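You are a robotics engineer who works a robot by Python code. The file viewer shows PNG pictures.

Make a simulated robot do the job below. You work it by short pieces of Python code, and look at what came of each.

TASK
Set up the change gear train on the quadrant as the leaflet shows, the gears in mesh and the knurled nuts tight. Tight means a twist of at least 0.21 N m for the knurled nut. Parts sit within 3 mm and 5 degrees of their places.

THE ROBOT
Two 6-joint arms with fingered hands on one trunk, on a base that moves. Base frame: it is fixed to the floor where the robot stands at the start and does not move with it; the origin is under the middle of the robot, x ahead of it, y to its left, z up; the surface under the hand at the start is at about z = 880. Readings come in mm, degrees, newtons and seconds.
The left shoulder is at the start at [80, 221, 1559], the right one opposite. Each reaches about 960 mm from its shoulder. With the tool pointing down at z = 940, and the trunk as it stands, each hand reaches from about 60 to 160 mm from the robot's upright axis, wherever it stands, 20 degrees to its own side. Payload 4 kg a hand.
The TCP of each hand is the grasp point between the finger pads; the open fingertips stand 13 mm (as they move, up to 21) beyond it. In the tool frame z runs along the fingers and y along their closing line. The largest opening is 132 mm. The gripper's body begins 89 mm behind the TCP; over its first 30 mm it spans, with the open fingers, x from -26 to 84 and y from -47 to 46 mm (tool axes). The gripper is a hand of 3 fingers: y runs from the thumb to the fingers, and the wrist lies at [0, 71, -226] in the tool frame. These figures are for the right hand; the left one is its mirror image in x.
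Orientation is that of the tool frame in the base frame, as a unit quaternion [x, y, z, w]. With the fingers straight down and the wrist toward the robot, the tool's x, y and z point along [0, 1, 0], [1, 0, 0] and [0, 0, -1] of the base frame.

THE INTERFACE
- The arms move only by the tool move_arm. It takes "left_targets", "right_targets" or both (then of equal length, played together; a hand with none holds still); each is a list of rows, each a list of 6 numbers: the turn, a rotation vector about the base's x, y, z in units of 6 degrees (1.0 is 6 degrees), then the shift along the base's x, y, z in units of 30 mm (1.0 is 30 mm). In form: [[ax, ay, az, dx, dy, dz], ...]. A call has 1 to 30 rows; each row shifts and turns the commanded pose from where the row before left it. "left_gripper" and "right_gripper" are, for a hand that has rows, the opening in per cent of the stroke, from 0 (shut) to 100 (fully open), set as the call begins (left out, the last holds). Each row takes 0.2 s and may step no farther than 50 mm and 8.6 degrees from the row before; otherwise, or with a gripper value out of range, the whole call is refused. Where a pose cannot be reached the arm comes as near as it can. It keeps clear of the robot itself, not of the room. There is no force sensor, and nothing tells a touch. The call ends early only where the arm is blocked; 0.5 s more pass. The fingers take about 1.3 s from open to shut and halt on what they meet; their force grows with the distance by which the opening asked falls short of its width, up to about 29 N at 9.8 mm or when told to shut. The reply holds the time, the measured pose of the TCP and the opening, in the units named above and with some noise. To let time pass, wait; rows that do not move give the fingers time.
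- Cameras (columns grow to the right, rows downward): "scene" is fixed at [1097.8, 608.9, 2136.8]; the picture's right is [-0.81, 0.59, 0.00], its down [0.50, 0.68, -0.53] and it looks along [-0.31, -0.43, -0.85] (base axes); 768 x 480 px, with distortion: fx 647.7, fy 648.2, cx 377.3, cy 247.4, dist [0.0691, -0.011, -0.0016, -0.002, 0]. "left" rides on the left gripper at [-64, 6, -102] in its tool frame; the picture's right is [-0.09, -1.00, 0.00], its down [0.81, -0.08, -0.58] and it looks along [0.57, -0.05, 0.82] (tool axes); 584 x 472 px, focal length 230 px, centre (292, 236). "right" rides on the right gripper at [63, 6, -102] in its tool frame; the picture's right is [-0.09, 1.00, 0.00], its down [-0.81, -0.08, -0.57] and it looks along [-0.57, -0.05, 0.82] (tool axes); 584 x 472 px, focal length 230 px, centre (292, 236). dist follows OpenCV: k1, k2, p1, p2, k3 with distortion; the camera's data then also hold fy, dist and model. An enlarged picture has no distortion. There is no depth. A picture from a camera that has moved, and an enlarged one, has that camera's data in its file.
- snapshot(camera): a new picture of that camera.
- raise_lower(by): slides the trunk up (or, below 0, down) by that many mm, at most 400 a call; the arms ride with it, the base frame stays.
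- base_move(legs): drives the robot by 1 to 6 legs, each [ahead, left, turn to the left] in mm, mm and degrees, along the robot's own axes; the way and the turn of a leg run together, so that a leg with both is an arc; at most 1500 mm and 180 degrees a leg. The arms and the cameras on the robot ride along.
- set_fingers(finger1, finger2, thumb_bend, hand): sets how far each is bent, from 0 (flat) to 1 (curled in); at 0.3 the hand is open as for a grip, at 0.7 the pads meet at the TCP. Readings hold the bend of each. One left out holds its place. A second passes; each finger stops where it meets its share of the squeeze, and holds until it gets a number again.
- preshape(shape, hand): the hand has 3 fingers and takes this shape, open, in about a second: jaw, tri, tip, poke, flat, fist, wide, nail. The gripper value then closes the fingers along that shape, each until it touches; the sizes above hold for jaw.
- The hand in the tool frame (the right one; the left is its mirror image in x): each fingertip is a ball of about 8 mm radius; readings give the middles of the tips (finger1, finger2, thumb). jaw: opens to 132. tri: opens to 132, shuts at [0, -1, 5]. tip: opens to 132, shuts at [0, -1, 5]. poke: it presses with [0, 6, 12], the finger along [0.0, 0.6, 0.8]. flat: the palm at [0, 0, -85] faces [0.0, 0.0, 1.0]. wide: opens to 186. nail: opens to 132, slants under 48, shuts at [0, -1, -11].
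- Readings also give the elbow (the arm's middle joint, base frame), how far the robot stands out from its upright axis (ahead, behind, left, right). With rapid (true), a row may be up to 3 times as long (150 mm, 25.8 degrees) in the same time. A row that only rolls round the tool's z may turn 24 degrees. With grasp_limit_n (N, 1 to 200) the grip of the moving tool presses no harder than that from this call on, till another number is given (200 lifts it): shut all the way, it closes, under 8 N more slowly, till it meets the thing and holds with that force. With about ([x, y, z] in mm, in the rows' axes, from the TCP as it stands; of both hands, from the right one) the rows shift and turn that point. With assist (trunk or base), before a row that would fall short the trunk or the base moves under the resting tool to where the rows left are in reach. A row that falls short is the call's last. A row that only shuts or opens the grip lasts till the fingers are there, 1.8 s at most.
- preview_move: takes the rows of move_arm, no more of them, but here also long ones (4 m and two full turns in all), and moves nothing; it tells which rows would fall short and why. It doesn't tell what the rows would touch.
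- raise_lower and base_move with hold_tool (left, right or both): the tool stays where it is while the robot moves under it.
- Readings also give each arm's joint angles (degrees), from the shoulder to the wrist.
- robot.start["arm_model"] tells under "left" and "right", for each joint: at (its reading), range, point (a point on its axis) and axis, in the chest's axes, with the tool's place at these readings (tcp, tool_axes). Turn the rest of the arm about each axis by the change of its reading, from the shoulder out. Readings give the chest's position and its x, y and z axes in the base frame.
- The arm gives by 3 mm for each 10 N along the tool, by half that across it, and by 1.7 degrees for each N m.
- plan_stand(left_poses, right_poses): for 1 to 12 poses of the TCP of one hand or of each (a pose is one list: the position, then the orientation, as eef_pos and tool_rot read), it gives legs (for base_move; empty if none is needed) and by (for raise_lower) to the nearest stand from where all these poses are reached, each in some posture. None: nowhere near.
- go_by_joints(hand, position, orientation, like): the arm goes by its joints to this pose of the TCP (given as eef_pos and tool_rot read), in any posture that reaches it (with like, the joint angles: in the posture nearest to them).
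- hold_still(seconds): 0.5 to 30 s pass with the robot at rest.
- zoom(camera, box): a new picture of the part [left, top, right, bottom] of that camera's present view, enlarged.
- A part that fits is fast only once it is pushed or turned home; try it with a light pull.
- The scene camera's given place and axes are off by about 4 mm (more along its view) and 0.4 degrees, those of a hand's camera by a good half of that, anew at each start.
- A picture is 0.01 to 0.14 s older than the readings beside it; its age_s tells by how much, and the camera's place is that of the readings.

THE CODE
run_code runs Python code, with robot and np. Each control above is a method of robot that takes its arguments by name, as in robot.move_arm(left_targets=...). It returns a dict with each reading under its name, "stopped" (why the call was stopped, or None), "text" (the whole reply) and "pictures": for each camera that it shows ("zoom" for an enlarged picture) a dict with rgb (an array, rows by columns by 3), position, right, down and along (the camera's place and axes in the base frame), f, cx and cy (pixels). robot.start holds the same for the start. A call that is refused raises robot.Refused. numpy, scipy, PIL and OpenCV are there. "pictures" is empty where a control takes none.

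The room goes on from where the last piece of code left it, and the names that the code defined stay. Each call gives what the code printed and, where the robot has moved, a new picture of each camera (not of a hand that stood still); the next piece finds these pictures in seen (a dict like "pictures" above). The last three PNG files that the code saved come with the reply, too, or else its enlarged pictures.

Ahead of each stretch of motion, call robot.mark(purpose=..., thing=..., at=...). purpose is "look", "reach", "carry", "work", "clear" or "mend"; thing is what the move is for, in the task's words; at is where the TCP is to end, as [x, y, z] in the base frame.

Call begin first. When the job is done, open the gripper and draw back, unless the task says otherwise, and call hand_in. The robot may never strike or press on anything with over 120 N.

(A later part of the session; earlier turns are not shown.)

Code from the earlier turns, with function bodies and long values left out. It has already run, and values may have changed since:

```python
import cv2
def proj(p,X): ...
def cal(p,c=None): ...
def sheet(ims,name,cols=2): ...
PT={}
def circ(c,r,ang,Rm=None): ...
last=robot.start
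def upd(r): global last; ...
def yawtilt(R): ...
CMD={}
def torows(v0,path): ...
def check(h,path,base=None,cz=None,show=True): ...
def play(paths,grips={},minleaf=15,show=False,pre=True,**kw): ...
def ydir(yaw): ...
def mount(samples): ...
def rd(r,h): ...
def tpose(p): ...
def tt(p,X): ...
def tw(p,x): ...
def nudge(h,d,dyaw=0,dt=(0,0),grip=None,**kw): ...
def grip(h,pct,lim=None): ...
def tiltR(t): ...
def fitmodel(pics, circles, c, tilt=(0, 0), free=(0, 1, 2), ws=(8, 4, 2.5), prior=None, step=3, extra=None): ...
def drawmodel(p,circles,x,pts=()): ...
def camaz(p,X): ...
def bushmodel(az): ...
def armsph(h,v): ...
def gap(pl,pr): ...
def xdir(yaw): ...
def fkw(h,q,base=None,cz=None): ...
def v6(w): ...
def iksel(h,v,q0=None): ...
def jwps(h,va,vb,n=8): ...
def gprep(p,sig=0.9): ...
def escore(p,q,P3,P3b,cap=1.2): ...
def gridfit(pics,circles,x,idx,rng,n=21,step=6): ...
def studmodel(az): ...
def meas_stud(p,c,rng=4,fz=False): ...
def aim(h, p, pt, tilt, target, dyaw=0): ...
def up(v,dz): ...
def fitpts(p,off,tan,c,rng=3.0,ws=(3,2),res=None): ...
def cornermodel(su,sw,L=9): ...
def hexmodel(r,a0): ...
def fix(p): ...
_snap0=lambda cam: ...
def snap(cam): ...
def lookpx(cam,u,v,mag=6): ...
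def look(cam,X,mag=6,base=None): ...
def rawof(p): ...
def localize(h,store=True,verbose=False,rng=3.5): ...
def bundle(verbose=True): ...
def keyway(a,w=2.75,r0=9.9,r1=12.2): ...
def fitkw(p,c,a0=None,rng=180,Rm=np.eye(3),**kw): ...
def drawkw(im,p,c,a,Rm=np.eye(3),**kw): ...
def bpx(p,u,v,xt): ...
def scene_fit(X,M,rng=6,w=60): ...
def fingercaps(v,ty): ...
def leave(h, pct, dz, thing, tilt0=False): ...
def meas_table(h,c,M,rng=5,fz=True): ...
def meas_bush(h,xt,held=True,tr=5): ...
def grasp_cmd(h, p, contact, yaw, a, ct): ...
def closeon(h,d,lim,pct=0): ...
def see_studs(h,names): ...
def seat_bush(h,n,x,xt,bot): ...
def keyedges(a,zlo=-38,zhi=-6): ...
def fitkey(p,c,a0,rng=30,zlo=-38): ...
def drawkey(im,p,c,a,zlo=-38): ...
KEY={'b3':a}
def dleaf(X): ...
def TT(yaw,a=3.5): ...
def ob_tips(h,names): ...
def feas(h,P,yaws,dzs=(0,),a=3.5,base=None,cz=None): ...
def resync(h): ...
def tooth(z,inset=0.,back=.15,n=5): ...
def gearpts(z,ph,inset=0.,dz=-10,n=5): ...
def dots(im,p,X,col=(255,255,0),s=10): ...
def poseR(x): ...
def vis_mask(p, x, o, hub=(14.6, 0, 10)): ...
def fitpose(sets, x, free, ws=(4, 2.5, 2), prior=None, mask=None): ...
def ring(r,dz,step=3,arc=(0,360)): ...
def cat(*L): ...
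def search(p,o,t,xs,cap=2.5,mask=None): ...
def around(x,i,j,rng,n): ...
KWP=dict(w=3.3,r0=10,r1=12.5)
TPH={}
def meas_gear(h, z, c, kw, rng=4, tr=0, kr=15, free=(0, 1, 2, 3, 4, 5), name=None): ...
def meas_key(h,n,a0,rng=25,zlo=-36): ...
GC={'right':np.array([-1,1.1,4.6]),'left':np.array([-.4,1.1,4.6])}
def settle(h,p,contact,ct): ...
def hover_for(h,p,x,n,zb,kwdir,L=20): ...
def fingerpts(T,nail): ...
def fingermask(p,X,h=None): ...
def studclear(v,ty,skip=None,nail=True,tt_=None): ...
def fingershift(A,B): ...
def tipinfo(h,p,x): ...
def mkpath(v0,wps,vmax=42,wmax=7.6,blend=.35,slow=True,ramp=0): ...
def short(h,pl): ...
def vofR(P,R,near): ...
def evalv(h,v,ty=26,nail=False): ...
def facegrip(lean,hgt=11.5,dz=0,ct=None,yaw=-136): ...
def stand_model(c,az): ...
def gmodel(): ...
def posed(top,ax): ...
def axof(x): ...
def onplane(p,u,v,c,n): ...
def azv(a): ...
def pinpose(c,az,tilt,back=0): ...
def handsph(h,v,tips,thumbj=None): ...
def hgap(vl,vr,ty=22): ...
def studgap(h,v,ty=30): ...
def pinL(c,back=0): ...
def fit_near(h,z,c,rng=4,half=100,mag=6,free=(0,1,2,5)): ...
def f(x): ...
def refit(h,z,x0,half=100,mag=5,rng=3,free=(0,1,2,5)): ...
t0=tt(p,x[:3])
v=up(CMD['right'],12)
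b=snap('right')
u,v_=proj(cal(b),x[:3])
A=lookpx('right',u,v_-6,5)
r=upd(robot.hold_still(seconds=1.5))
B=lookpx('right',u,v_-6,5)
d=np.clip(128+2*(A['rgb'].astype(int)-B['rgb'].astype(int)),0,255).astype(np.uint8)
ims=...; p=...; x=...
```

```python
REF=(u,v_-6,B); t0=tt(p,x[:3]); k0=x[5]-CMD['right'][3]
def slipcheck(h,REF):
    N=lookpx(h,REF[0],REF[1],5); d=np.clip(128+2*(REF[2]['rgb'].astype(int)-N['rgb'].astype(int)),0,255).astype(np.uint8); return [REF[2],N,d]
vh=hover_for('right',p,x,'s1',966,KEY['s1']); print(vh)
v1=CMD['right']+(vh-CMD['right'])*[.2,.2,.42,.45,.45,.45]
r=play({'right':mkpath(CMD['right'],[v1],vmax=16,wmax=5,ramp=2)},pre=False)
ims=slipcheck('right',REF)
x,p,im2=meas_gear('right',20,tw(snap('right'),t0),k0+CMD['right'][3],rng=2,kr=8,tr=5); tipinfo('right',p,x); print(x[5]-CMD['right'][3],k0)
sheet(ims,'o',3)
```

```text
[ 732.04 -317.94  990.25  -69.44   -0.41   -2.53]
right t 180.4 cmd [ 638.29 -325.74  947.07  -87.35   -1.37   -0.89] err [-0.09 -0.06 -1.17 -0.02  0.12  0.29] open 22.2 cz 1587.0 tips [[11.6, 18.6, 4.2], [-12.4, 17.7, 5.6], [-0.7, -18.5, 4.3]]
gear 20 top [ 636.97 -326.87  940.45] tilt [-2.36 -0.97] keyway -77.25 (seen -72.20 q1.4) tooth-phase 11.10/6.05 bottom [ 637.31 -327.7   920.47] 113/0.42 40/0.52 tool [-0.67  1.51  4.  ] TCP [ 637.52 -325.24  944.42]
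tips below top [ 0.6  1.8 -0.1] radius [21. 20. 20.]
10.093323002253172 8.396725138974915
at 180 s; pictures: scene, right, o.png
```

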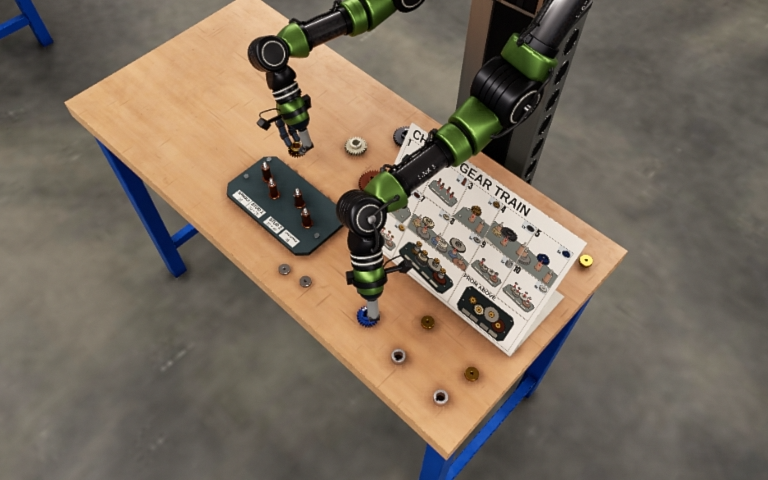

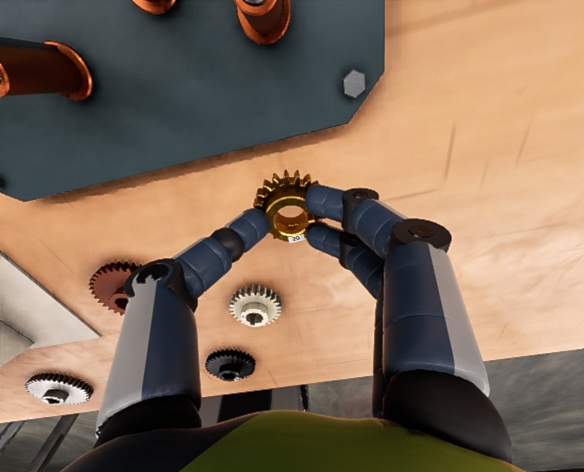

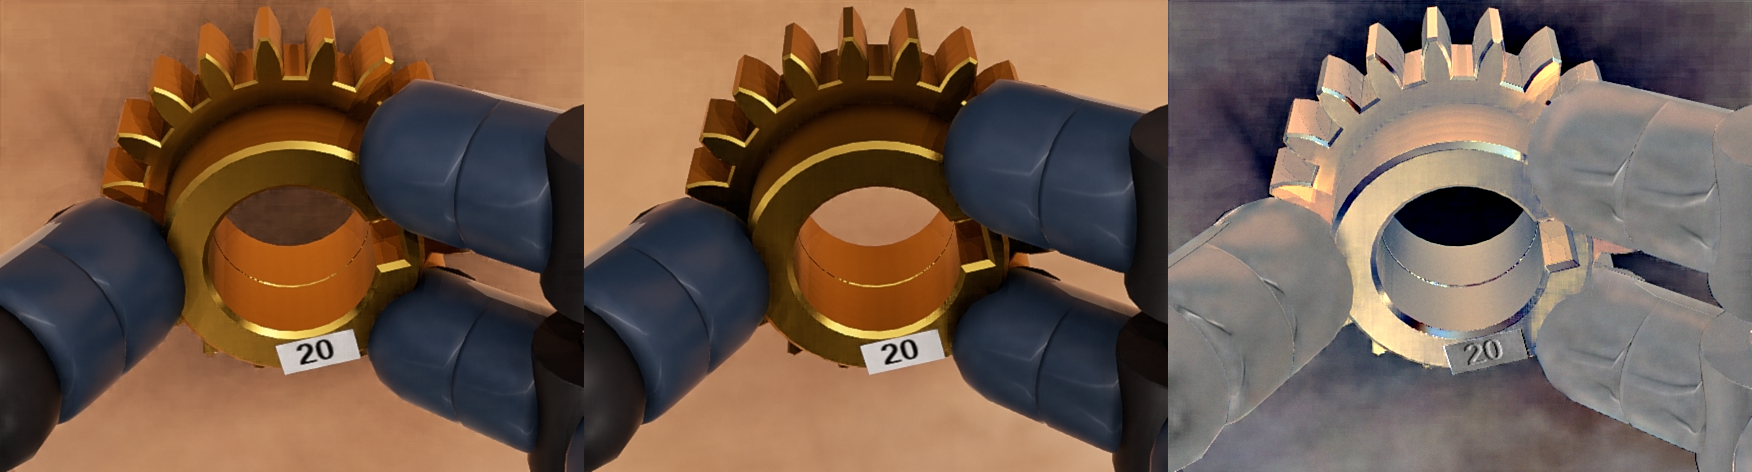

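```python
from scipy.optimize import minimize
from scipy.ndimage import gaussian_filter, map_coordinates
def toothr(z):
    rp=z; rb=rp*np.cos(np.radians(20)); inv=lambda r:(lambda a:np.tan(a)-a)(np.arccos(np.clip(rb/r,0,1)))
    rs=np.linspace(z-2.5,z+2,30); hf=(np.pi/2-.15)/rp+inv(rp)-inv(np.maximum(rs,rb)); return rs,np.degrees(hf)
def solid(z,ph,X,tol=.3):
    r=np.hypot(X[...,0],X[...,1]); Z=X[...,2]; a=np.degrees(np.arctan2(X[...,1],X[...,0]))
    hole=(r<9.25+tol)|((X[...,0]>0)&(X[...,0]<12+tol)&(abs(X[...,1])<2.75+tol))
    cham=np.maximum(0,.6+Z)+np.maximum(0,-19.4-Z); hole|=r<9.25+tol+cham
    if z==0: return ~hole&(r<14-tol-cham)&(Z<-tol/2)&(Z>-20)
    hub=(r<14.5-tol-cham)&(Z<-tol/2)&(Z>-20); rs,hf=toothr(z); pit=360/z; da=abs((a-ph+pit/2)%pit-pit/2)
    disc=(Z<-10-tol*1.3)&(Z>-20+tol)&((r<z-2.5-tol)|((r<z+2-tol)&(da<np.interp(r,rs,hf)-np.degrees(tol/np.maximum(r,1)))))
    return ~hole&(hub|disc)
def visible(z,ph,o,cam):
    d=cam-o; d/=np.linalg.norm(d,axis=1)[:,None]; s=np.arange(.4,32,.4)
    return ~solid(z,ph,o[:,None]+d[:,None]*s[None,:,None]).any(1)
def gearmodel(z,ph):
    L=[ring(9.85,0,5,(24,336)),ring(9.25,-.6,5,(24,336)),ring(9.25,-19.4,3,(24,336)),keyway(0,**KWP)]
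    if z==0: return cat(*L,ring(13.4,0,4),ring(14,-.6,4),ring(14,-19.4,3))
    n=3 if z>25 else 4
    return cat(*L,ring(13.9,0,4),ring(14.5,-.6,4),ring(14.5,-10,6),gearpts(z,ph,.4,-10,n),gearpts(z,ph,0,-10.4,n),gearpts(z,ph,0,-19.6,n))
def gimg(p,sig):
    k='_s%g'%sig
    if k not in p: p[k]=np.stack([gaussian_filter(np.sqrt(p['rgb'][...,c].astype(np.float32)+8),sig) for c in range(3)])
    return p[k]
def gscore(p,q,x,o,t,sig,cap):
    R=poseR(x); X=x[:3]+o@R.T; uv=proj(q,X); tt_=proj(q,X+.1*t@R.T)-uv; tt_/=np.linalg.norm(tt_,axis=1)[:,None]+1e-9; n=np.c_[tt_[:,1],-tt_[:,0]]*max(1.,sig)
    a,b=uv+n,uv-n; G=gimg(p,sig)
    d=np.stack([map_coordinates(g,[a[:,1],a[:,0]],order=1,mode='nearest')-map_coordinates(g,[b[:,1],b[:,0]],order=1,mode='nearest') for g in G])
    return np.tanh(np.linalg.norm(d,axis=0)/cap).sum()
def gpics(h,z,c):
    b=snap(h); c=np.array(c,float); q=cal(b); p=look(h,c-[0,0,3],base=b); P=[p]
    if z:
        uv=proj(q,circ(c-[0,0,13],z+6,np.arange(0,360,20))); ext=uv.max(0)-uv.min(0); H,W=b['rgb'].shape[:2]; mag=min(6,W/ext[0],H/ext[1]); P.append(lookpx(h,*(uv.max(0)+uv.min(0))/2,mag))
    return P
def fitgear(h,z,x0,free=(0,1,2,3,4,5),spread=(.6,.6,.6,2,2,2),ns=14,pics=None,cap=1.3,ph=None,quiet=False,extra=None):
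    x0=np.array(x0,float); pics=pics or gpics(h,z,x0[:3]); ph=(TPH[z] if z else 0) if ph is None else ph; o,t=gearmodel(z,ph); free=list(free); sc=np.array([1,1,1,3,3,3.])[free]
    def sets(x):
        out=[]
        for p in pics:
            q=cal(p); R=poseR(x); X=x[:3]+o@R.T; uv=proj(q,X); H,W=p['rgb'].shape[:2]
            m=visible(z,ph,o,R.T@(q['position']-x[:3]))&fingermask(p,X)&(uv.min(1)>6)&(uv[:,0]<W-6)&(uv[:,1]<H-6)
            if extra: m&=extra(p,X)
            if m.sum()>3: out.append((p,q,o[m],t[m]))
        return out
    def opt(x,S,sig,step,it):
        def f(y):
            w=x.copy(); w[free]=y*sc; return -sum(gscore(p,q,w,o_,t_,sig,cap) for p,q,o_,t_ in S)
        y0=x[free]/sc; s=minimize(f,y0,method='Nelder-Mead',options=dict(initial_simplex=np.r_[[y0],y0+step*np.eye(len(free))],maxfev=it,xatol=.01,fatol=.05))
        w=x.copy(); w[free]=s.x*sc; return w,-s.fun
    S=sets(x0); rng=np.random.default_rng(1); res=[]
    for i in range(ns):
        x=x0.copy(); x[free]+=(rng.normal(size=6)*spread)[free]*(i>0); x,_=opt(x,S,2.5,.4,120); res.append(opt(x,S,1.2,.15,120))
    res.sort(key=lambda r:-r[1]); S=sets(res[0][0]); fin=sorted([opt(opt(r[0],S,1.2,.1,150)[0],S,.8,.06,200) for r in res[:4]],key=lambda r:-r[1]); x=fin[0][0]; p=pics[0]; n=sum(len(s[2]) for s in S)
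    if not quiet:
        bot=x[:3]+poseR(x)@[0,0,-20]; print('gear',z,'top',x[:3],'tilt',x[3:5],'kw %.2f'%x[5],'bottom',bot,'score %.2f'%(fin[0][1]/n),'alts',[(round(r[1]/n,3),round(float(np.abs((r[0]-x)[3:]).max()),1)) for r in fin[1:]])
        if h!='scene': P,R=tpose(p); print('   tool top',tt(p,x[:3]),'axis',(R.T@poseR(x)[:,2]*57.3).round(2)[:2],'kw-yaw %.2f'%(x[5]-yawtilt(R)[0]),'TCP',P)
    return x,p,[dots(pp['rgb'].copy(),pp,x[:3]+o_@poseR(x).T,(0,255,0),8) for pp,q,o_,t_ in S]
import time; T0=time.time()
xa,p,ims=fitgear('right',20,x); print(time.time()-T0)
xb,p,ims2=fitgear('right',20,x+[.3,-.3,.3,2,2,-2])
sheet([cv2.resize(i,None,fx=1.45,fy=1.45) for i in ims],'o',2)
```

```text
gear 20 top [ 637.29 -326.93  940.8 ] tilt [ 0.03 -1.38] kw -78.52 bottom [ 637.77 -326.92  920.81] score 0.83 alts [(np.float64(0.835), 0.0), (np.float64(0.835), 0.0), (np.float64(0.835), 0.1)]
   tool top [-0.35  1.59  3.66] axis [-0.77  1.34] kw-yaw 8.94 TCP [ 637.52 -325.24  944.42]
3.8560659885406494
gear 20 top [ 637.33 -326.93  940.87] tilt [-0.12 -1.51] kw -78.47 bottom [ 637.85 -326.97  920.87] score 0.83 alts [(np.float64(0.835), 0.0), (np.float64(0.835), 0.1), (np.float64(0.834), 0.2)]
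   tool top [-0.31  1.59  3.59] axis [-0.89  1.19] kw-yaw 8.98 TCP [ 637.52 -325.24  944.42]
at 180 s; pictures: o.png
```

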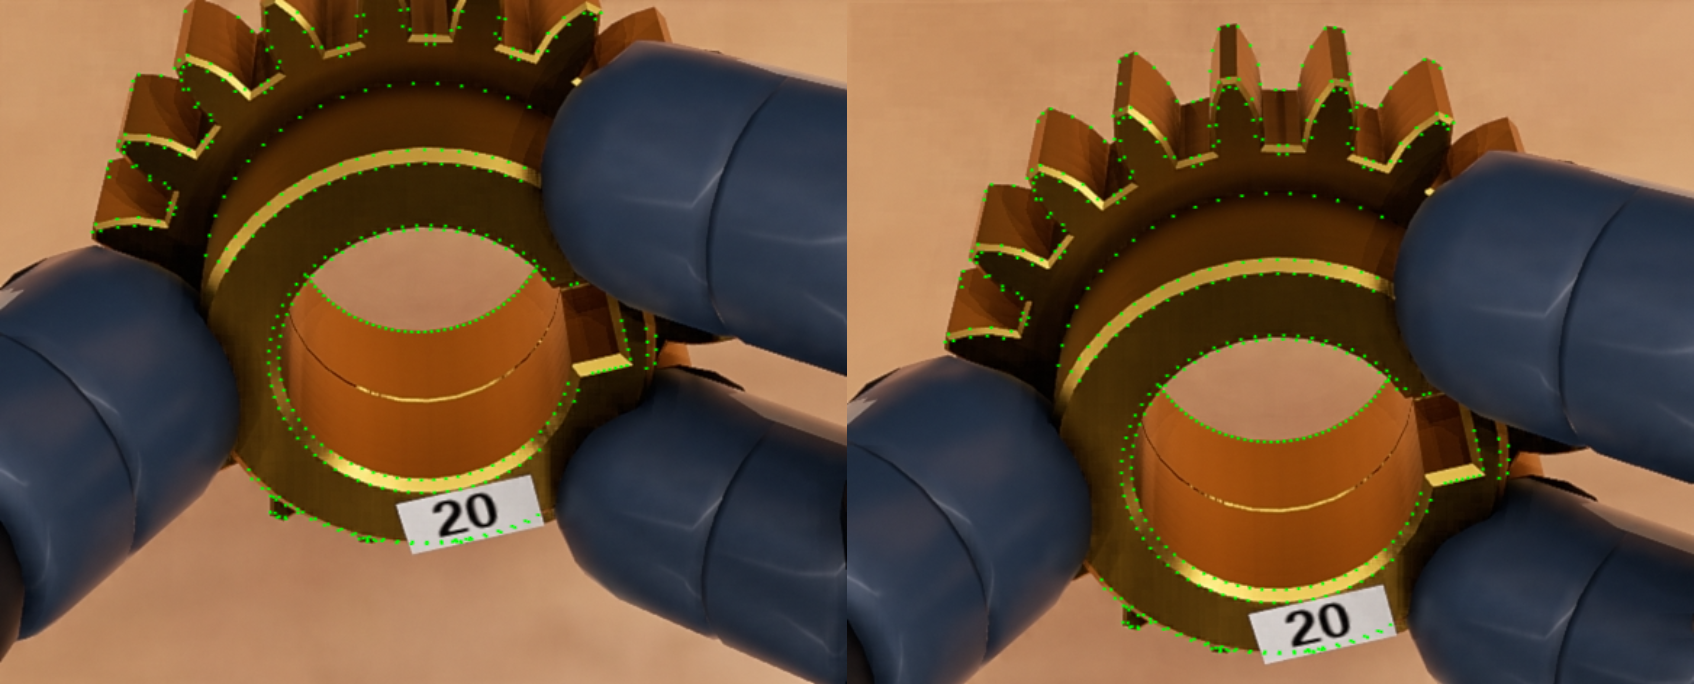

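```python
x=xa; HELD={}
def sethold(h,p,x):
    P,R=tpose(p); HELD[h]=(tt(p,x[:3]),R.T@poseR(x))
def held(h,b=None):
    b=b or snap(h); P,R=tpose(b); M=R@HELD[h][1]; a=M[:,2]; ax=np.cross([0,0,1],a); s=np.linalg.norm(ax); t=np.degrees(ax/max(s,1e-9)*np.arcsin(s))[:2]
    K=tiltR(t).T@M; return np.r_[P+R@HELD[h][0],t,np.degrees(np.arctan2(K[1,0],K[0,0]))]
sethold('right',p,x); print(held('right'))
vh=hover_for('right',p,x,'s1',963,KEY['s1']); print(vh)
w=CMD['right']+(vh-CMD['right'])*[.5,.5,1.08,.7,.7,.7]
robot.mark(purpose='carry',thing='20-tooth gear',at=[float(a) for a in vh[:3]])
r=play({'right':mkpath(CMD['right'],[w,vh],vmax=22,wmax=5,ramp=2)})
localize('right')
x,p,ims=fitgear('right',20,held('right'),ns=6); print('offset',x[:3]+poseR(x)@[0,0,-20]-PT['s1'])
sheet(ims,'o',2)
```

```text
[ 637.29 -326.93  940.8     0.03   -1.38  -78.52]
[ 730.71 -318.18  989.26  -69.81   -1.48    0.05]
right t 182.4 cmd [ 730.71 -318.18  989.26  -69.81   -1.48    0.05] err [ 0.69 -1.32 -1.76  0.21  0.09 -0.07] open 22.3 cz 1586.3 tips [[11.6, 18.6, 4.2], [-12.4, 17.7, 5.6], [-0.7, -18.5, 4.3]]
localize right n 5 dv [ 0.65 -0.06 -0.27  0.01 -0.01  0.05] px {'l0a': 0.2, 'l1a': 0.1, 'l2a': 0.2, 'l2c': 0.1, 'l4c': 0.2}
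gear 20 top [ 731.59 -320.2   984.69] tilt [ 0.08 -0.21] kw -60.54 bottom [ 731.66 -320.17  964.69] score 0.85 alts [(np.float64(0.851), 0.0), (np.float64(0.85), 0.0), (np.float64(0.85), 0.0)]
   tool top [-0.22  1.68  3.51] axis [-0.82  1.32] kw-yaw 9.10 TCP [ 731.21 -318.47  988.16]
offset [ 1.52 -0.78  7.52]
at 182 s; pictures: scene, right, o.png
```

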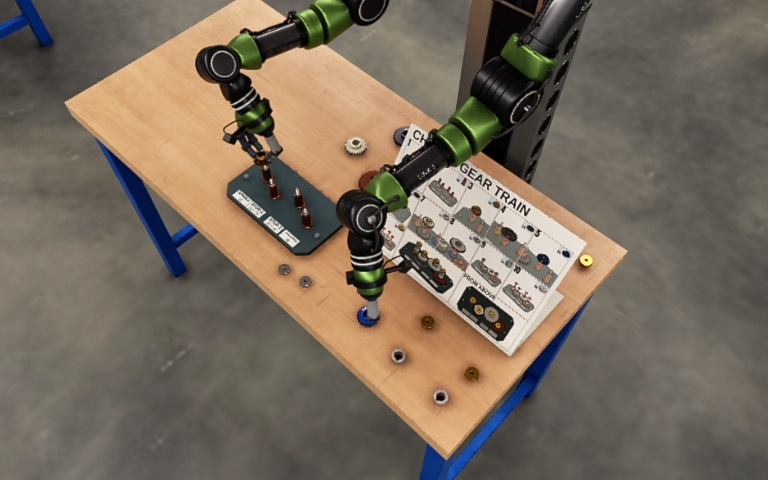

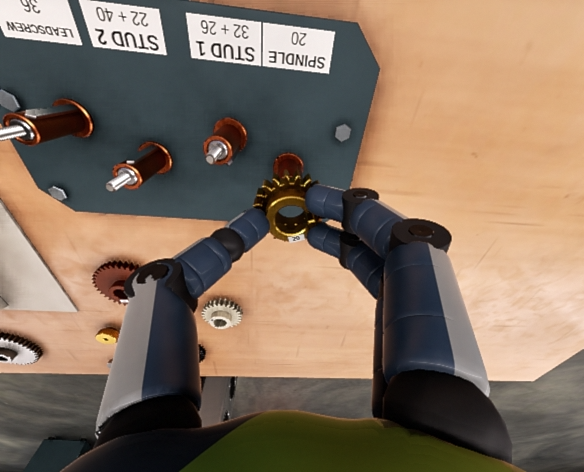

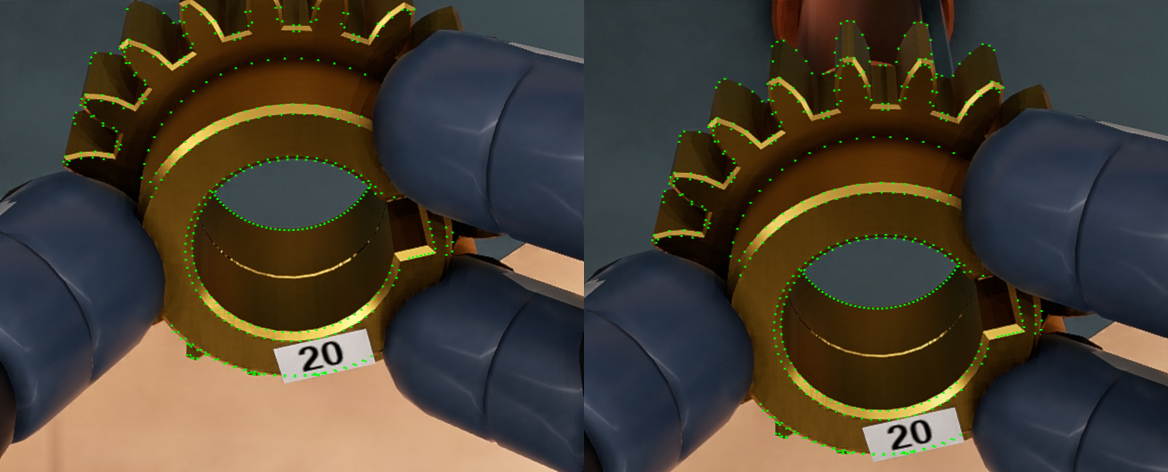

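```python
def lower(h,z,n,zb,kwdir,p,x,vmax=10,gain=1.,loc=True,**kw):
    v=hover_for(h,p,x,n,zb,kwdir); v[:2]=CMD[h][:2]+(v[:2]-CMD[h][:2])*gain
    r=play({h:mkpath(CMD[h],[v],vmax=vmax,slow=False)},pre=False)
    if loc: localize(h)
    x,p,ims=fitgear(h,z,held(h),ns=6,**kw); bot=x[:3]+poseR(x)@[0,0,-20]; print('offset bottom',bot[:2]-PT[n][:2],'top',x[:2]-PT[n][:2],'z %.1f'%bot[2]); return x,p,ims
sethold('right',p,x)
x,p,ims=lower('right',20,'s1',942.5,KEY['s1'],p,x); sheet(ims,'o',2)
```

```text
right t 183.4 cmd [ 729.29 -317.37  967.07  -70.27   -1.56    0.28] err [ 0.11  0.27 -1.67  0.19  0.26 -0.15] open 21.9 cz 1586.3 tips [[11.6, 18.6, 4.2], [-12.4, 17.7, 5.6], [-0.7, -18.5, 4.3]]
localize right n 6 dv [ 0.57  0.13 -1.06  0.02 -0.02 -0.05] px {'l0a': 0.5, 'l1a': 0.3, 'l2a': 0.4, 'l2c': 0.1, 'l4c': 0.5, 'bolt4': 1.1}
gear 20 top [ 730.61 -319.23  963.49] tilt [ 0.43 -0.55] kw -61.01 bottom [ 730.8  -319.08  943.49] score 0.82 alts [(np.float64(0.822), 0.0), (np.float64(0.822), 0.0), (np.float64(0.822), 0.1)]
   tool top [-0.32  1.71  3.66] axis [-1.25  1.59] kw-yaw 9.14 TCP [ 730.33 -317.41  967.11]
offset bottom [0.66 0.31] top [0.47 0.16] z 943.5
at 183 s; pictures: scene, right, o.png
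```

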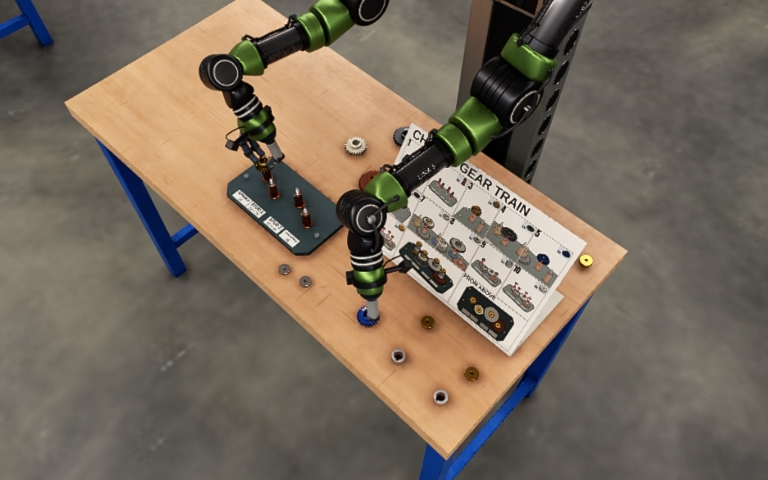

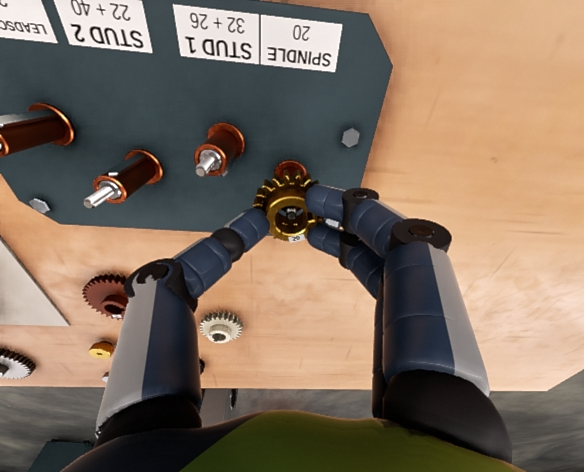

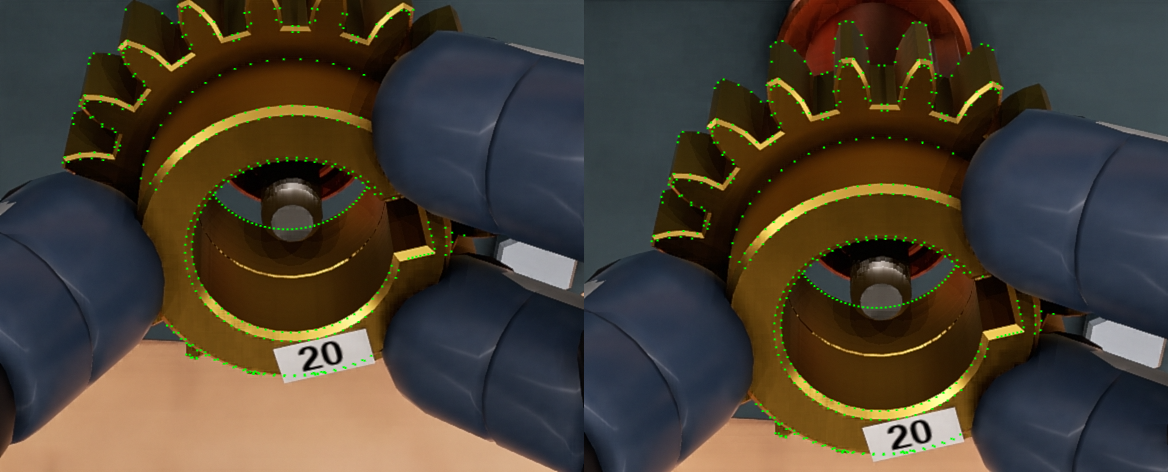

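```python
def enter(h,z,n,zb,kwdir,p,x,step=4,first=2,**kw):
    v=hover_for(h,p,x,n,zb,kwdir); w=v.copy(); w[2]=CMD[h][2]-first
    r=play({h:np.r_[[w],mkpath(w,[v],vmax=step,slow=False)]},pre=False)
    localize(h); x,p,ims=fitgear(h,z,held(h),ns=6,**kw); bot=x[:3]+poseR(x)@[0,0,-20]; print('offset bottom',bot[:2]-PT[n][:2],'top',x[:2]-PT[n][:2],'z %.1f'%bot[2]); return x,p,ims
robot.mark(purpose='carry',thing='20-tooth gear',at=[729.,-317.,922.])
x,p,ims=enter('right',20,'s1',930,KEY['s1'],p,x); sheet(ims,'o',2)
```

```text
right t 184.6 cmd [ 728.85 -317.5   953.57  -70.26   -1.99    0.82] err [ 0.25 -0.1  -1.77  0.18 -0.24 -0.05] open 21.5 cz 1586.3 tips [[11.6, 18.6, 4.2], [-12.4, 17.7, 5.6], [-0.7, -18.5, 4.3]]
localize right n 5 dv [ 0.49 -0.16 -0.3   0.01 -0.03  0.02] px {'l0a': 0.1, 'l1a': 0.2, 'l2a': 0.3, 'l2c': 0.1, 'l4c': 0.4}
gear 20 top [ 730.16 -319.94  949.6 ] tilt [ 0.44 -0.55] kw -60.85 bottom [ 730.35 -319.79  929.6 ] score 0.79 alts [(np.float64(0.794), 0.0), (np.float64(0.793), 0.0), (np.float64(0.793), 0.0)]
   tool top [-0.32  1.73  3.71] axis [-2.17  2.13] kw-yaw 9.29 TCP [ 729.92 -318.06  953.24]
offset bottom [ 0.2 -0.4] top [ 0.01 -0.55] z 929.6
at 185 s; pictures: scene, right, o.png
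```

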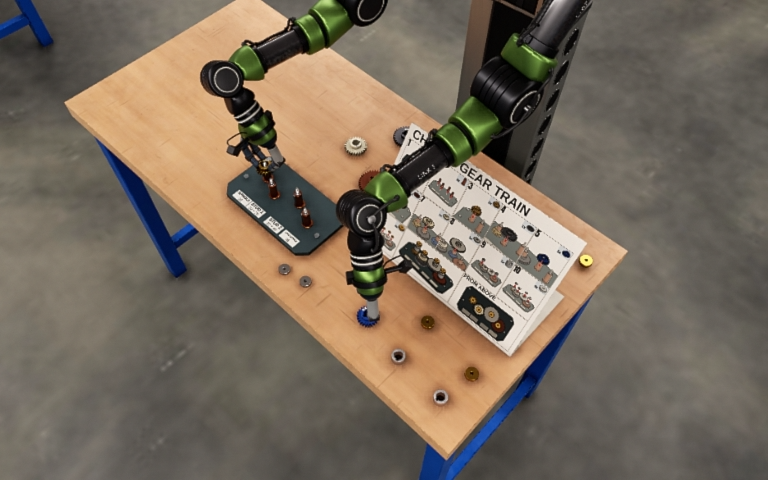

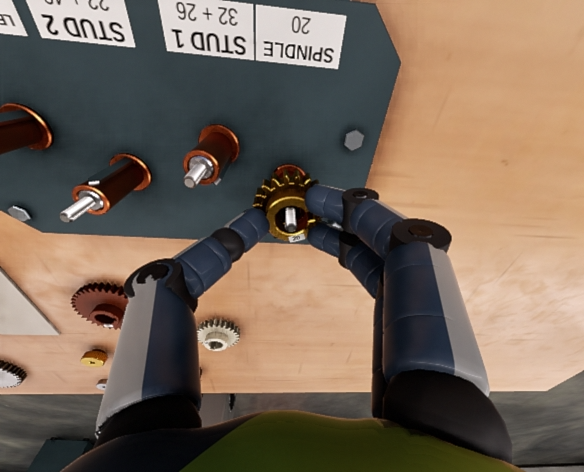

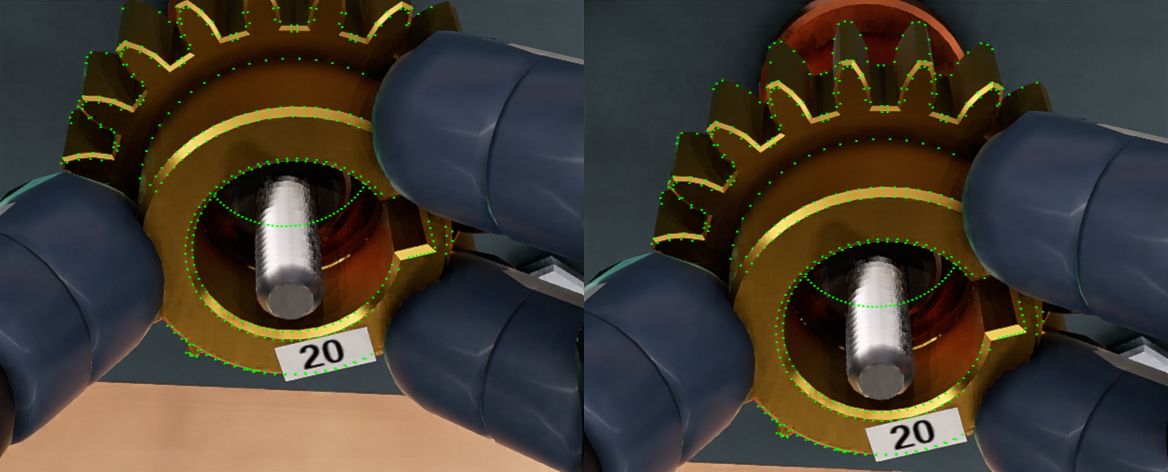

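```python
sethold('right',p,x)
def seat(h,z,dz,vmax=8,dxy=(0,0),dyaw=0,**kw):
    v=CMD[h]+np.r_[dxy,dz,dyaw,0,0]; r=play({h:mkpath(CMD[h],[v],vmax=vmax)},pre=False); localize(h)
    return fitgear(h,z,held(h),ns=6,**kw)
def nobush(n,zt=939.6):
    # points hidden by the bush and stud of n
    def f(p,X):
        o=cal(p)['position']; d=o-X; d/=np.linalg.norm(d,axis=1)[:,None]; Y=X[:,None]+d[:,None]*np.arange(.5,70,1.)[None,:,None]; r=np.linalg.norm(Y[...,:2]-PT[n][:2],axis=2)
        return ~(((r<9.1)&(Y[...,2]<zt))|((r<3.3)&(Y[...,2]<957.5))).any(1)
    return f
x,p,ims=seat('right',20,897.7-929.6,dxy=(0,.3),extra=nobush('s1')); sheet(ims+[look('scene',x[:3],6)],'o',3)
```

```text
right t 186.1 cmd [ 728.85 -317.2   921.67  -70.26   -1.99    0.82] err [-0.05 -1.    0.63  0.18 -0.24 -0.05] open 21.5 cz 1586.3 tips [[11.8, 17.0, 3.6], [-12.4, 17.7, 5.6], [-0.7, -18.5, 4.3]]
localize right n 3 dv [-0.24 -0.57 -1.15  0.02 -0.07  0.07] px {'l0a': 0.3, 'l1a': 0.1, 'l2a': 0.3}
gear 20 top [ 729.79 -319.91  918.81] tilt [ 0.17 -0.6 ] kw -60.59 bottom [ 730.   -319.85  898.81] score 0.81 alts [(np.float64(0.811), 0.1), (np.float64(0.81), 0.0), (np.float64(0.81), 0.1)]
   tool top [-0.23  1.67  3.73] axis [-2.32  1.83] kw-yaw 9.53 TCP [ 729.5  -318.11  922.48]
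at 186 s; pictures: scene, right
```

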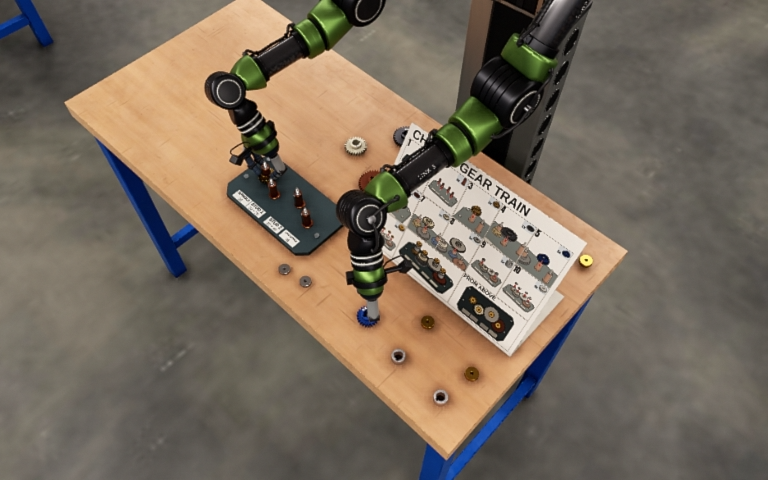

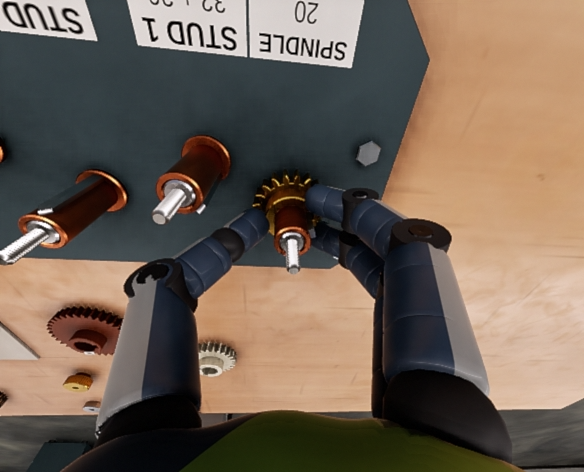

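```python
GEAR={'s1':(20,x.copy())}
feas('right',[*PT['s2'][:2],912],[-145,-150,-153,-156,-158,-160,-162],dzs=(0,35,70),a=0)
feas('right',[376,-232,893],[-40,-50,-60,-70,-80],dzs=(0,40,100),a=0)
vg=np.array([376,-232,935,-58,0,0.])
pl=np.r_[[CMD['right']],mkpath(CMD['right'],[up(CMD['right'],62),[640,-305,1000,-70,-2,0],[450,-255,975,-62,0,0],vg],vmax=42)]
o=check('right',pl)
print(robot.preview_move(right_targets=torows(CMD['right'],pl))['text'])
```

```text
z+0  -145:m27/l209 -150:m20/l205 -153:m15/l202 -156:m10/l199 -158:m7/l197 -160:m4/l196 -162:m0/l194
z+35  -145:m24/l212 -150:m17/l207 -153:m13/l204 -156:m8/l202 -158:m5/l200 -160:m2/l198 -162:m0/l196
z+70  -145:m22/l216 -150:m15/l212 -153:m11/l209 -156:m7/l206 -158:m4/l204 -160:m2/l202 -162:m0/l201
z+0  -40:m26/l79 -50:m32/l85 -60:m32/l93 -70:m30/l103 -80:m29/l112
z+40  -40:m21/l83 -50:m28/l88 -60:m30/l96 -70:m28/l105 -80:m26/l116
z+100  -40:m14/l89 -50:m20/l94 -60:m20/l101 -70:m19/l110 -80:m19/l120
[ 729. -317.  922.  -70.   -2.    1.] ([16.0, 14.0, 68.0, 36.0, -97.0, 70.0], 'margin 18 leaf 219')
[ 729. -317.  943.  -70.   -2.    1.] ([16.0, 13.0, 73.0, 36.0, -101.0, 73.0], 'margin 14 leaf 222')
[ 722. -316.  981.  -70.   -2.    1.] ([16.0, 12.0, 82.0, 37.0, -106.0, 77.0], 'margin 9 leaf 226')
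[ 685. -311.  992.  -70.   -2.    0.] ([15.0, 5.0, 91.0, 38.0, -108.0, 79.0], 'margin 7 leaf 205')
[ 646. -305.  997.  -70.   -2.    0.] ([14.0, -1.0, 99.0, 38.0, -109.0, 81.0], 'margin 6 leaf 184')
[ 608. -296.  996.  -69.   -2.    0.] ([13.0, -6.0, 105.0, 39.0, -109.0, 81.0], 'margin 6 leaf 164')
[ 570. -287.  991.  -67.   -1.    0.] ([11.0, -12.0, 109.0, 39.0, -108.0, 81.0], 'margin 7 leaf 147')
[ 532. -277.  986.  -65.   -1.    0.] ([8.0, -17.0, 113.0, 39.0, -106.0, 81.0], 'margin 9 leaf 131')
[ 494. -267.  981.  -64.   -0.    0.] ([5.0, -22.0, 116.0, 39.0, -103.0, 80.0], 'margin 12 leaf 117')
[ 456. -256.  974.  -62.   -0.    0.] ([0.0, -27.0, 118.0, 39.0, -99.0, 81.0], 'margin 16 leaf 113')
[ 421. -246.  959.  -60.    0.    0.] ([-6.0, -31.0, 118.0, 40.0, -92.0, 81.0], 'margin 23 leaf 106')
[ 388. -236.  941.  -59.    0.    0.] ([-14.0, -34.0, 116.0, 40.0, -85.0, 83.0], 'margin 30 leaf 96')
[ 376. -232.  935.  -58.    0.    0.] ([-18.0, -35.0, 115.0, 41.0, -82.0, 85.0], 'margin 31 leaf 95')
every row is in reach
right fingertips at the last pose, as now bent (base frame): [[394.0, -240.0, 930.0], [374.0, -253.0, 929.0], [365.0, -216.0, 930.0]]
at 186 s; pictures: scene
```

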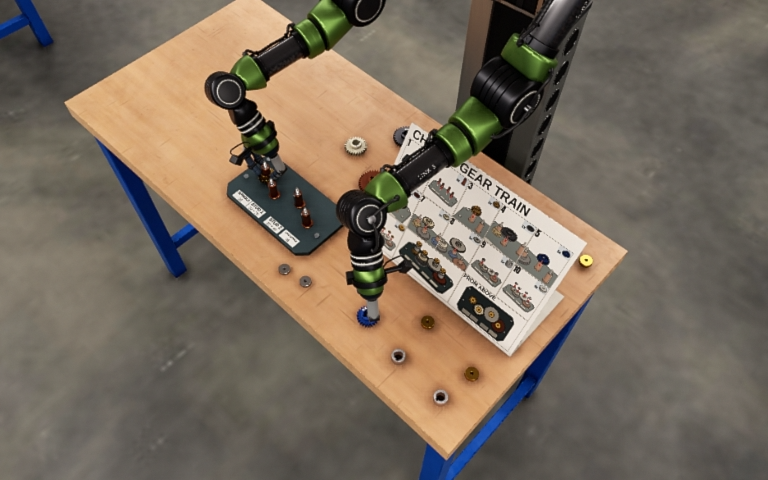

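```python
robot.mark(purpose='clear',thing='20-tooth gear',at=[729.,-317.,984.])
pl=np.r_[[CMD['right']],pl]
robot.mark(purpose='reach',thing='32-tooth gear',at=[376.,-232.,893.])
r=play({'right':pl},{'right':26})
x,p,ims=meas_gear('right',32,[376,-232,900],-37,rng=6,kr=20,free=(0,1,2,5)); print(TPH)
x,p,ims=fitgear('right',32,x,free=(0,1,2,5),ns=6)
sheet(ims+[look('scene',[730,-319,915],6)],'o',2)
```

```text
right t 190.3 cmd [ 376. -232.  935.  -58.    0.    0.] err [ 0.1   0.1  -3.1  -0.2  -0.33 -0.09] open 35.5 cz 1587.1 tips [[11.7, 24.8, 5.5], [-12.2, 26.0, 4.9], [-0.2, -27.3, 4.1]]
gear 32 top [ 375.92 -231.91  900.08] tilt [0. 0.] keyway -37.00 (seen -37.00 q4.2) tooth-phase 2.68/2.68 bottom [ 375.92 -231.91  880.08] 197/0.24 298/0.25 tool [ 0.4  -0.36 32.55] TCP [ 375.81 -232.24  932.63]
{20: 11.1, 36: np.float64(0.10529476003320326), 32: np.float64(2.6771363118725944)}
gear 32 top [ 376.08 -231.85  900.45] tilt [0. 0.] kw -36.98 bottom [ 376.08 -231.85  880.45] score 0.75 alts [(np.float64(0.752), 0.0), (np.float64(0.752), 0.0), (np.float64(0.752), 0.0)]
   tool top [ 0.56 -0.33 32.17] axis [-0.23  0.25] kw-yaw 21.12 TCP [ 375.81 -232.24  932.63]
at 190 s; pictures: scene, right, o.png
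```

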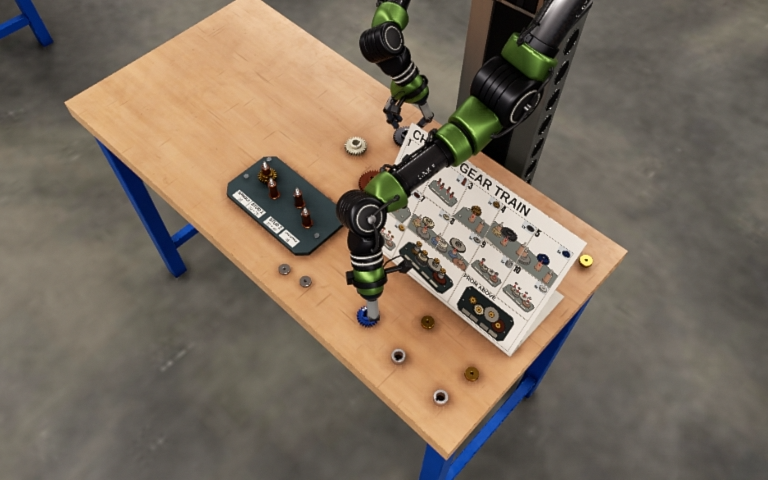

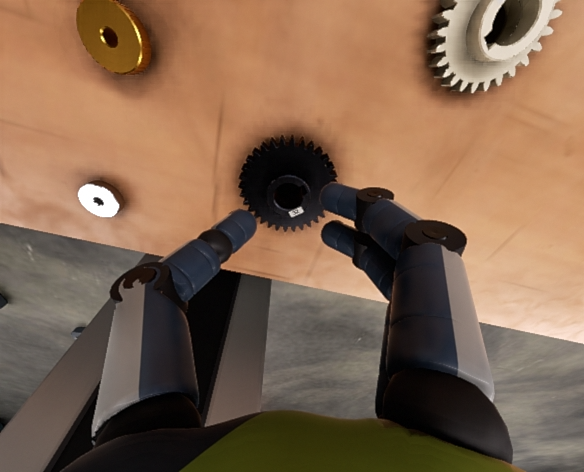

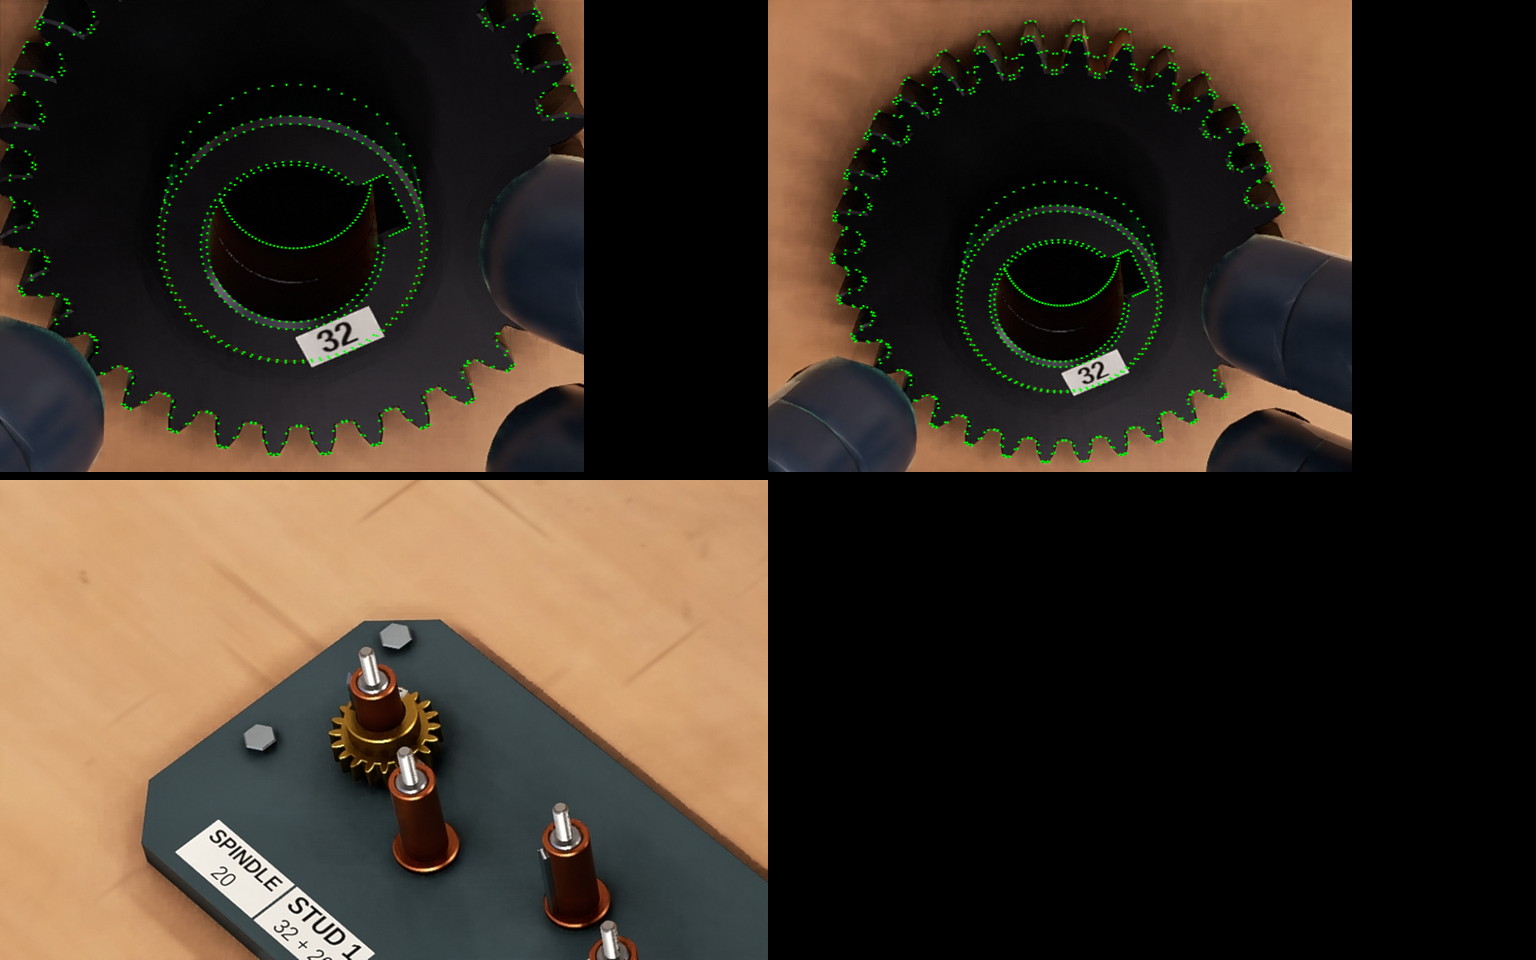

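```python
def rimcmd(h,p,x,yaw,ox=0,gap_=.2,a=0):
    return grasp_cmd(h,p,x[:3]-[0,0,20-gap_],yaw,a,np.array([GC[h][0]+ox,GC[h][1]-.4,13.1]))
v=rimcmd('right',p,x,-58.5,ox=2.5,gap_=.6); print(v)
r=play({'right':np.r_[[CMD['right']+[0,0,-3,0,0,0]],mkpath(CMD['right']+[0,0,-3,0,0,0],[v],vmax=11)]},{'right':60},pre=False)
x,p,ims=fitgear('right',32,x,free=(0,1,2,5),ns=8,spread=(1,1,1,0,0,1)); tipinfo('right',p,x); sheet(ims,'o',2)
```

```text
[ 374.63 -231.8   896.53  -58.5     0.      0.  ]
right t 192.2 cmd [ 374.63 -231.8   896.53  -58.5     0.      0.  ] err [-0.53  2.   -0.43  0.19 -0.11 -0.03] open 79.0 cz 1587.1 tips [[11.7, 47.4, 5.4], [-11.9, 47.5, 5.7], [0.3, -48.9, 4.2]]
gear 32 top [ 376.57 -232.77  900.11] tilt [0. 0.] kw -36.97 bottom [ 376.57 -232.77  880.11] score 0.77 alts [(np.float64(0.77), 0.0), (np.float64(0.77), 0.0), (np.float64(0.77), 0.0)]
   tool top [ 1.41  3.01 -4.07] axis [-0.14  0.26] kw-yaw 21.45 TCP [ 373.79 -230.96  896.03]
tips below top [9.3 9.5 8.5] radius [45.6 46.5 51.9]
at 192 s; pictures: scene, right, o.png
```

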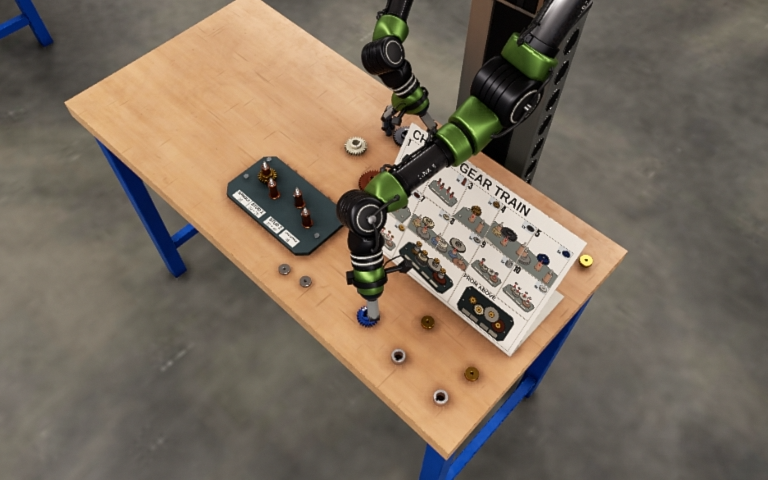

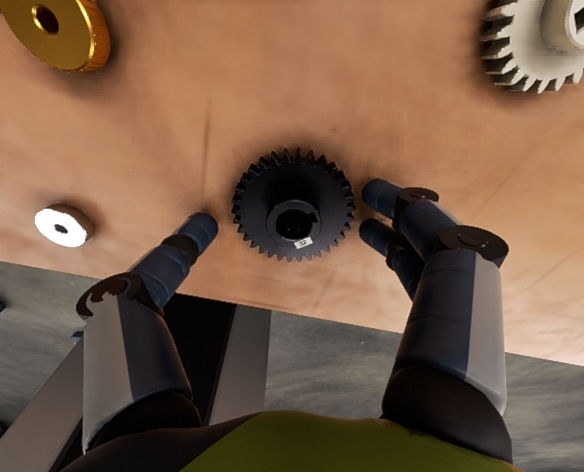

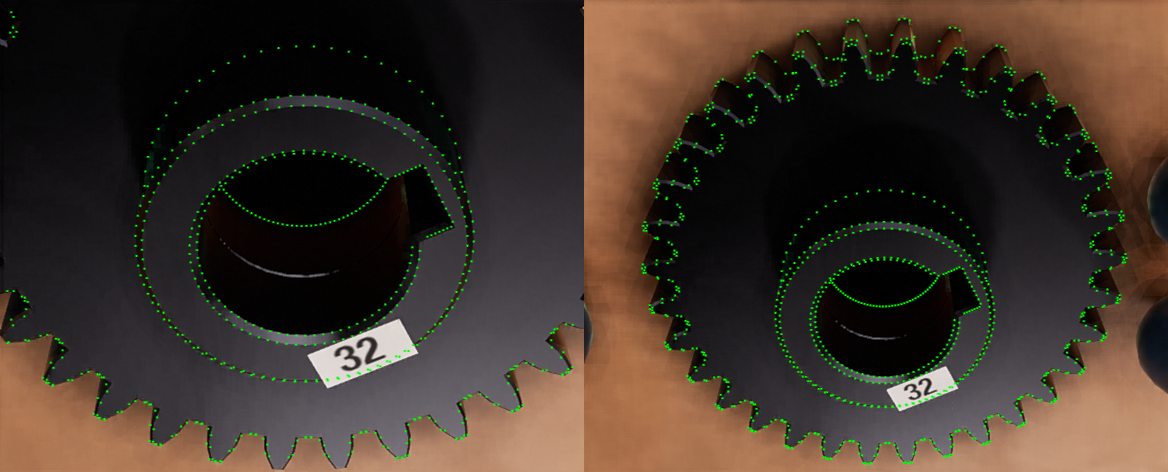

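```python
def trim(h,p,x,ct,g=1.):
    P,R=tpose(p); d=(x[:3]-[0,0,20])-(P+R@np.array(ct,float)); print('trim',d); return play({h:np.array([CMD[h]+np.r_[d*g,0,0,0]])},pre=False)
r=trim('right',p,x,[1.5,.7,12.9])
x,p,ims=fitgear('right',32,x,free=(0,1,2,5),ns=8,spread=(1,1,1,0,0,1)); tipinfo('right',p,x)
b=snap('right'); T=last['right_fingertips']; sheet([look('right',tw(b,np.array(T[2])+[0,0,4]),6),look('right',tw(b,[0,T[0][1],8]),6)],'o',2)
```

```text
trim [ 1.13 -1.93 -3.02]
right t 192.7 cmd [ 375.75 -233.73  893.5   -58.5     0.      0.  ] err [-1.15 -0.37  0.1  -0.03 -0.33 -0.09] open 78.5 cz 1587.2 tips [[12.0, 46.9, 5.5], [-11.9, 47.5, 5.7], [0.3, -48.9, 4.2]]
gear 32 top [ 377.2  -233.26  900.46] tilt [0. 0.] kw -36.89 bottom [ 377.2  -233.26  880.46] score 0.75 alts [(np.float64(0.754), 0.0), (np.float64(0.754), 0.0), (np.float64(0.754), 0.0)]
   tool top [ 2.46  0.82 -5.45] axis [-0.12  0.22] kw-yaw 21.53 TCP [ 374.68 -233.88  895.01]
tips below top [10.8 10.9  9.8] radius [47.1 48.9 49.7]
at 193 s; pictures: scene, o.png
```

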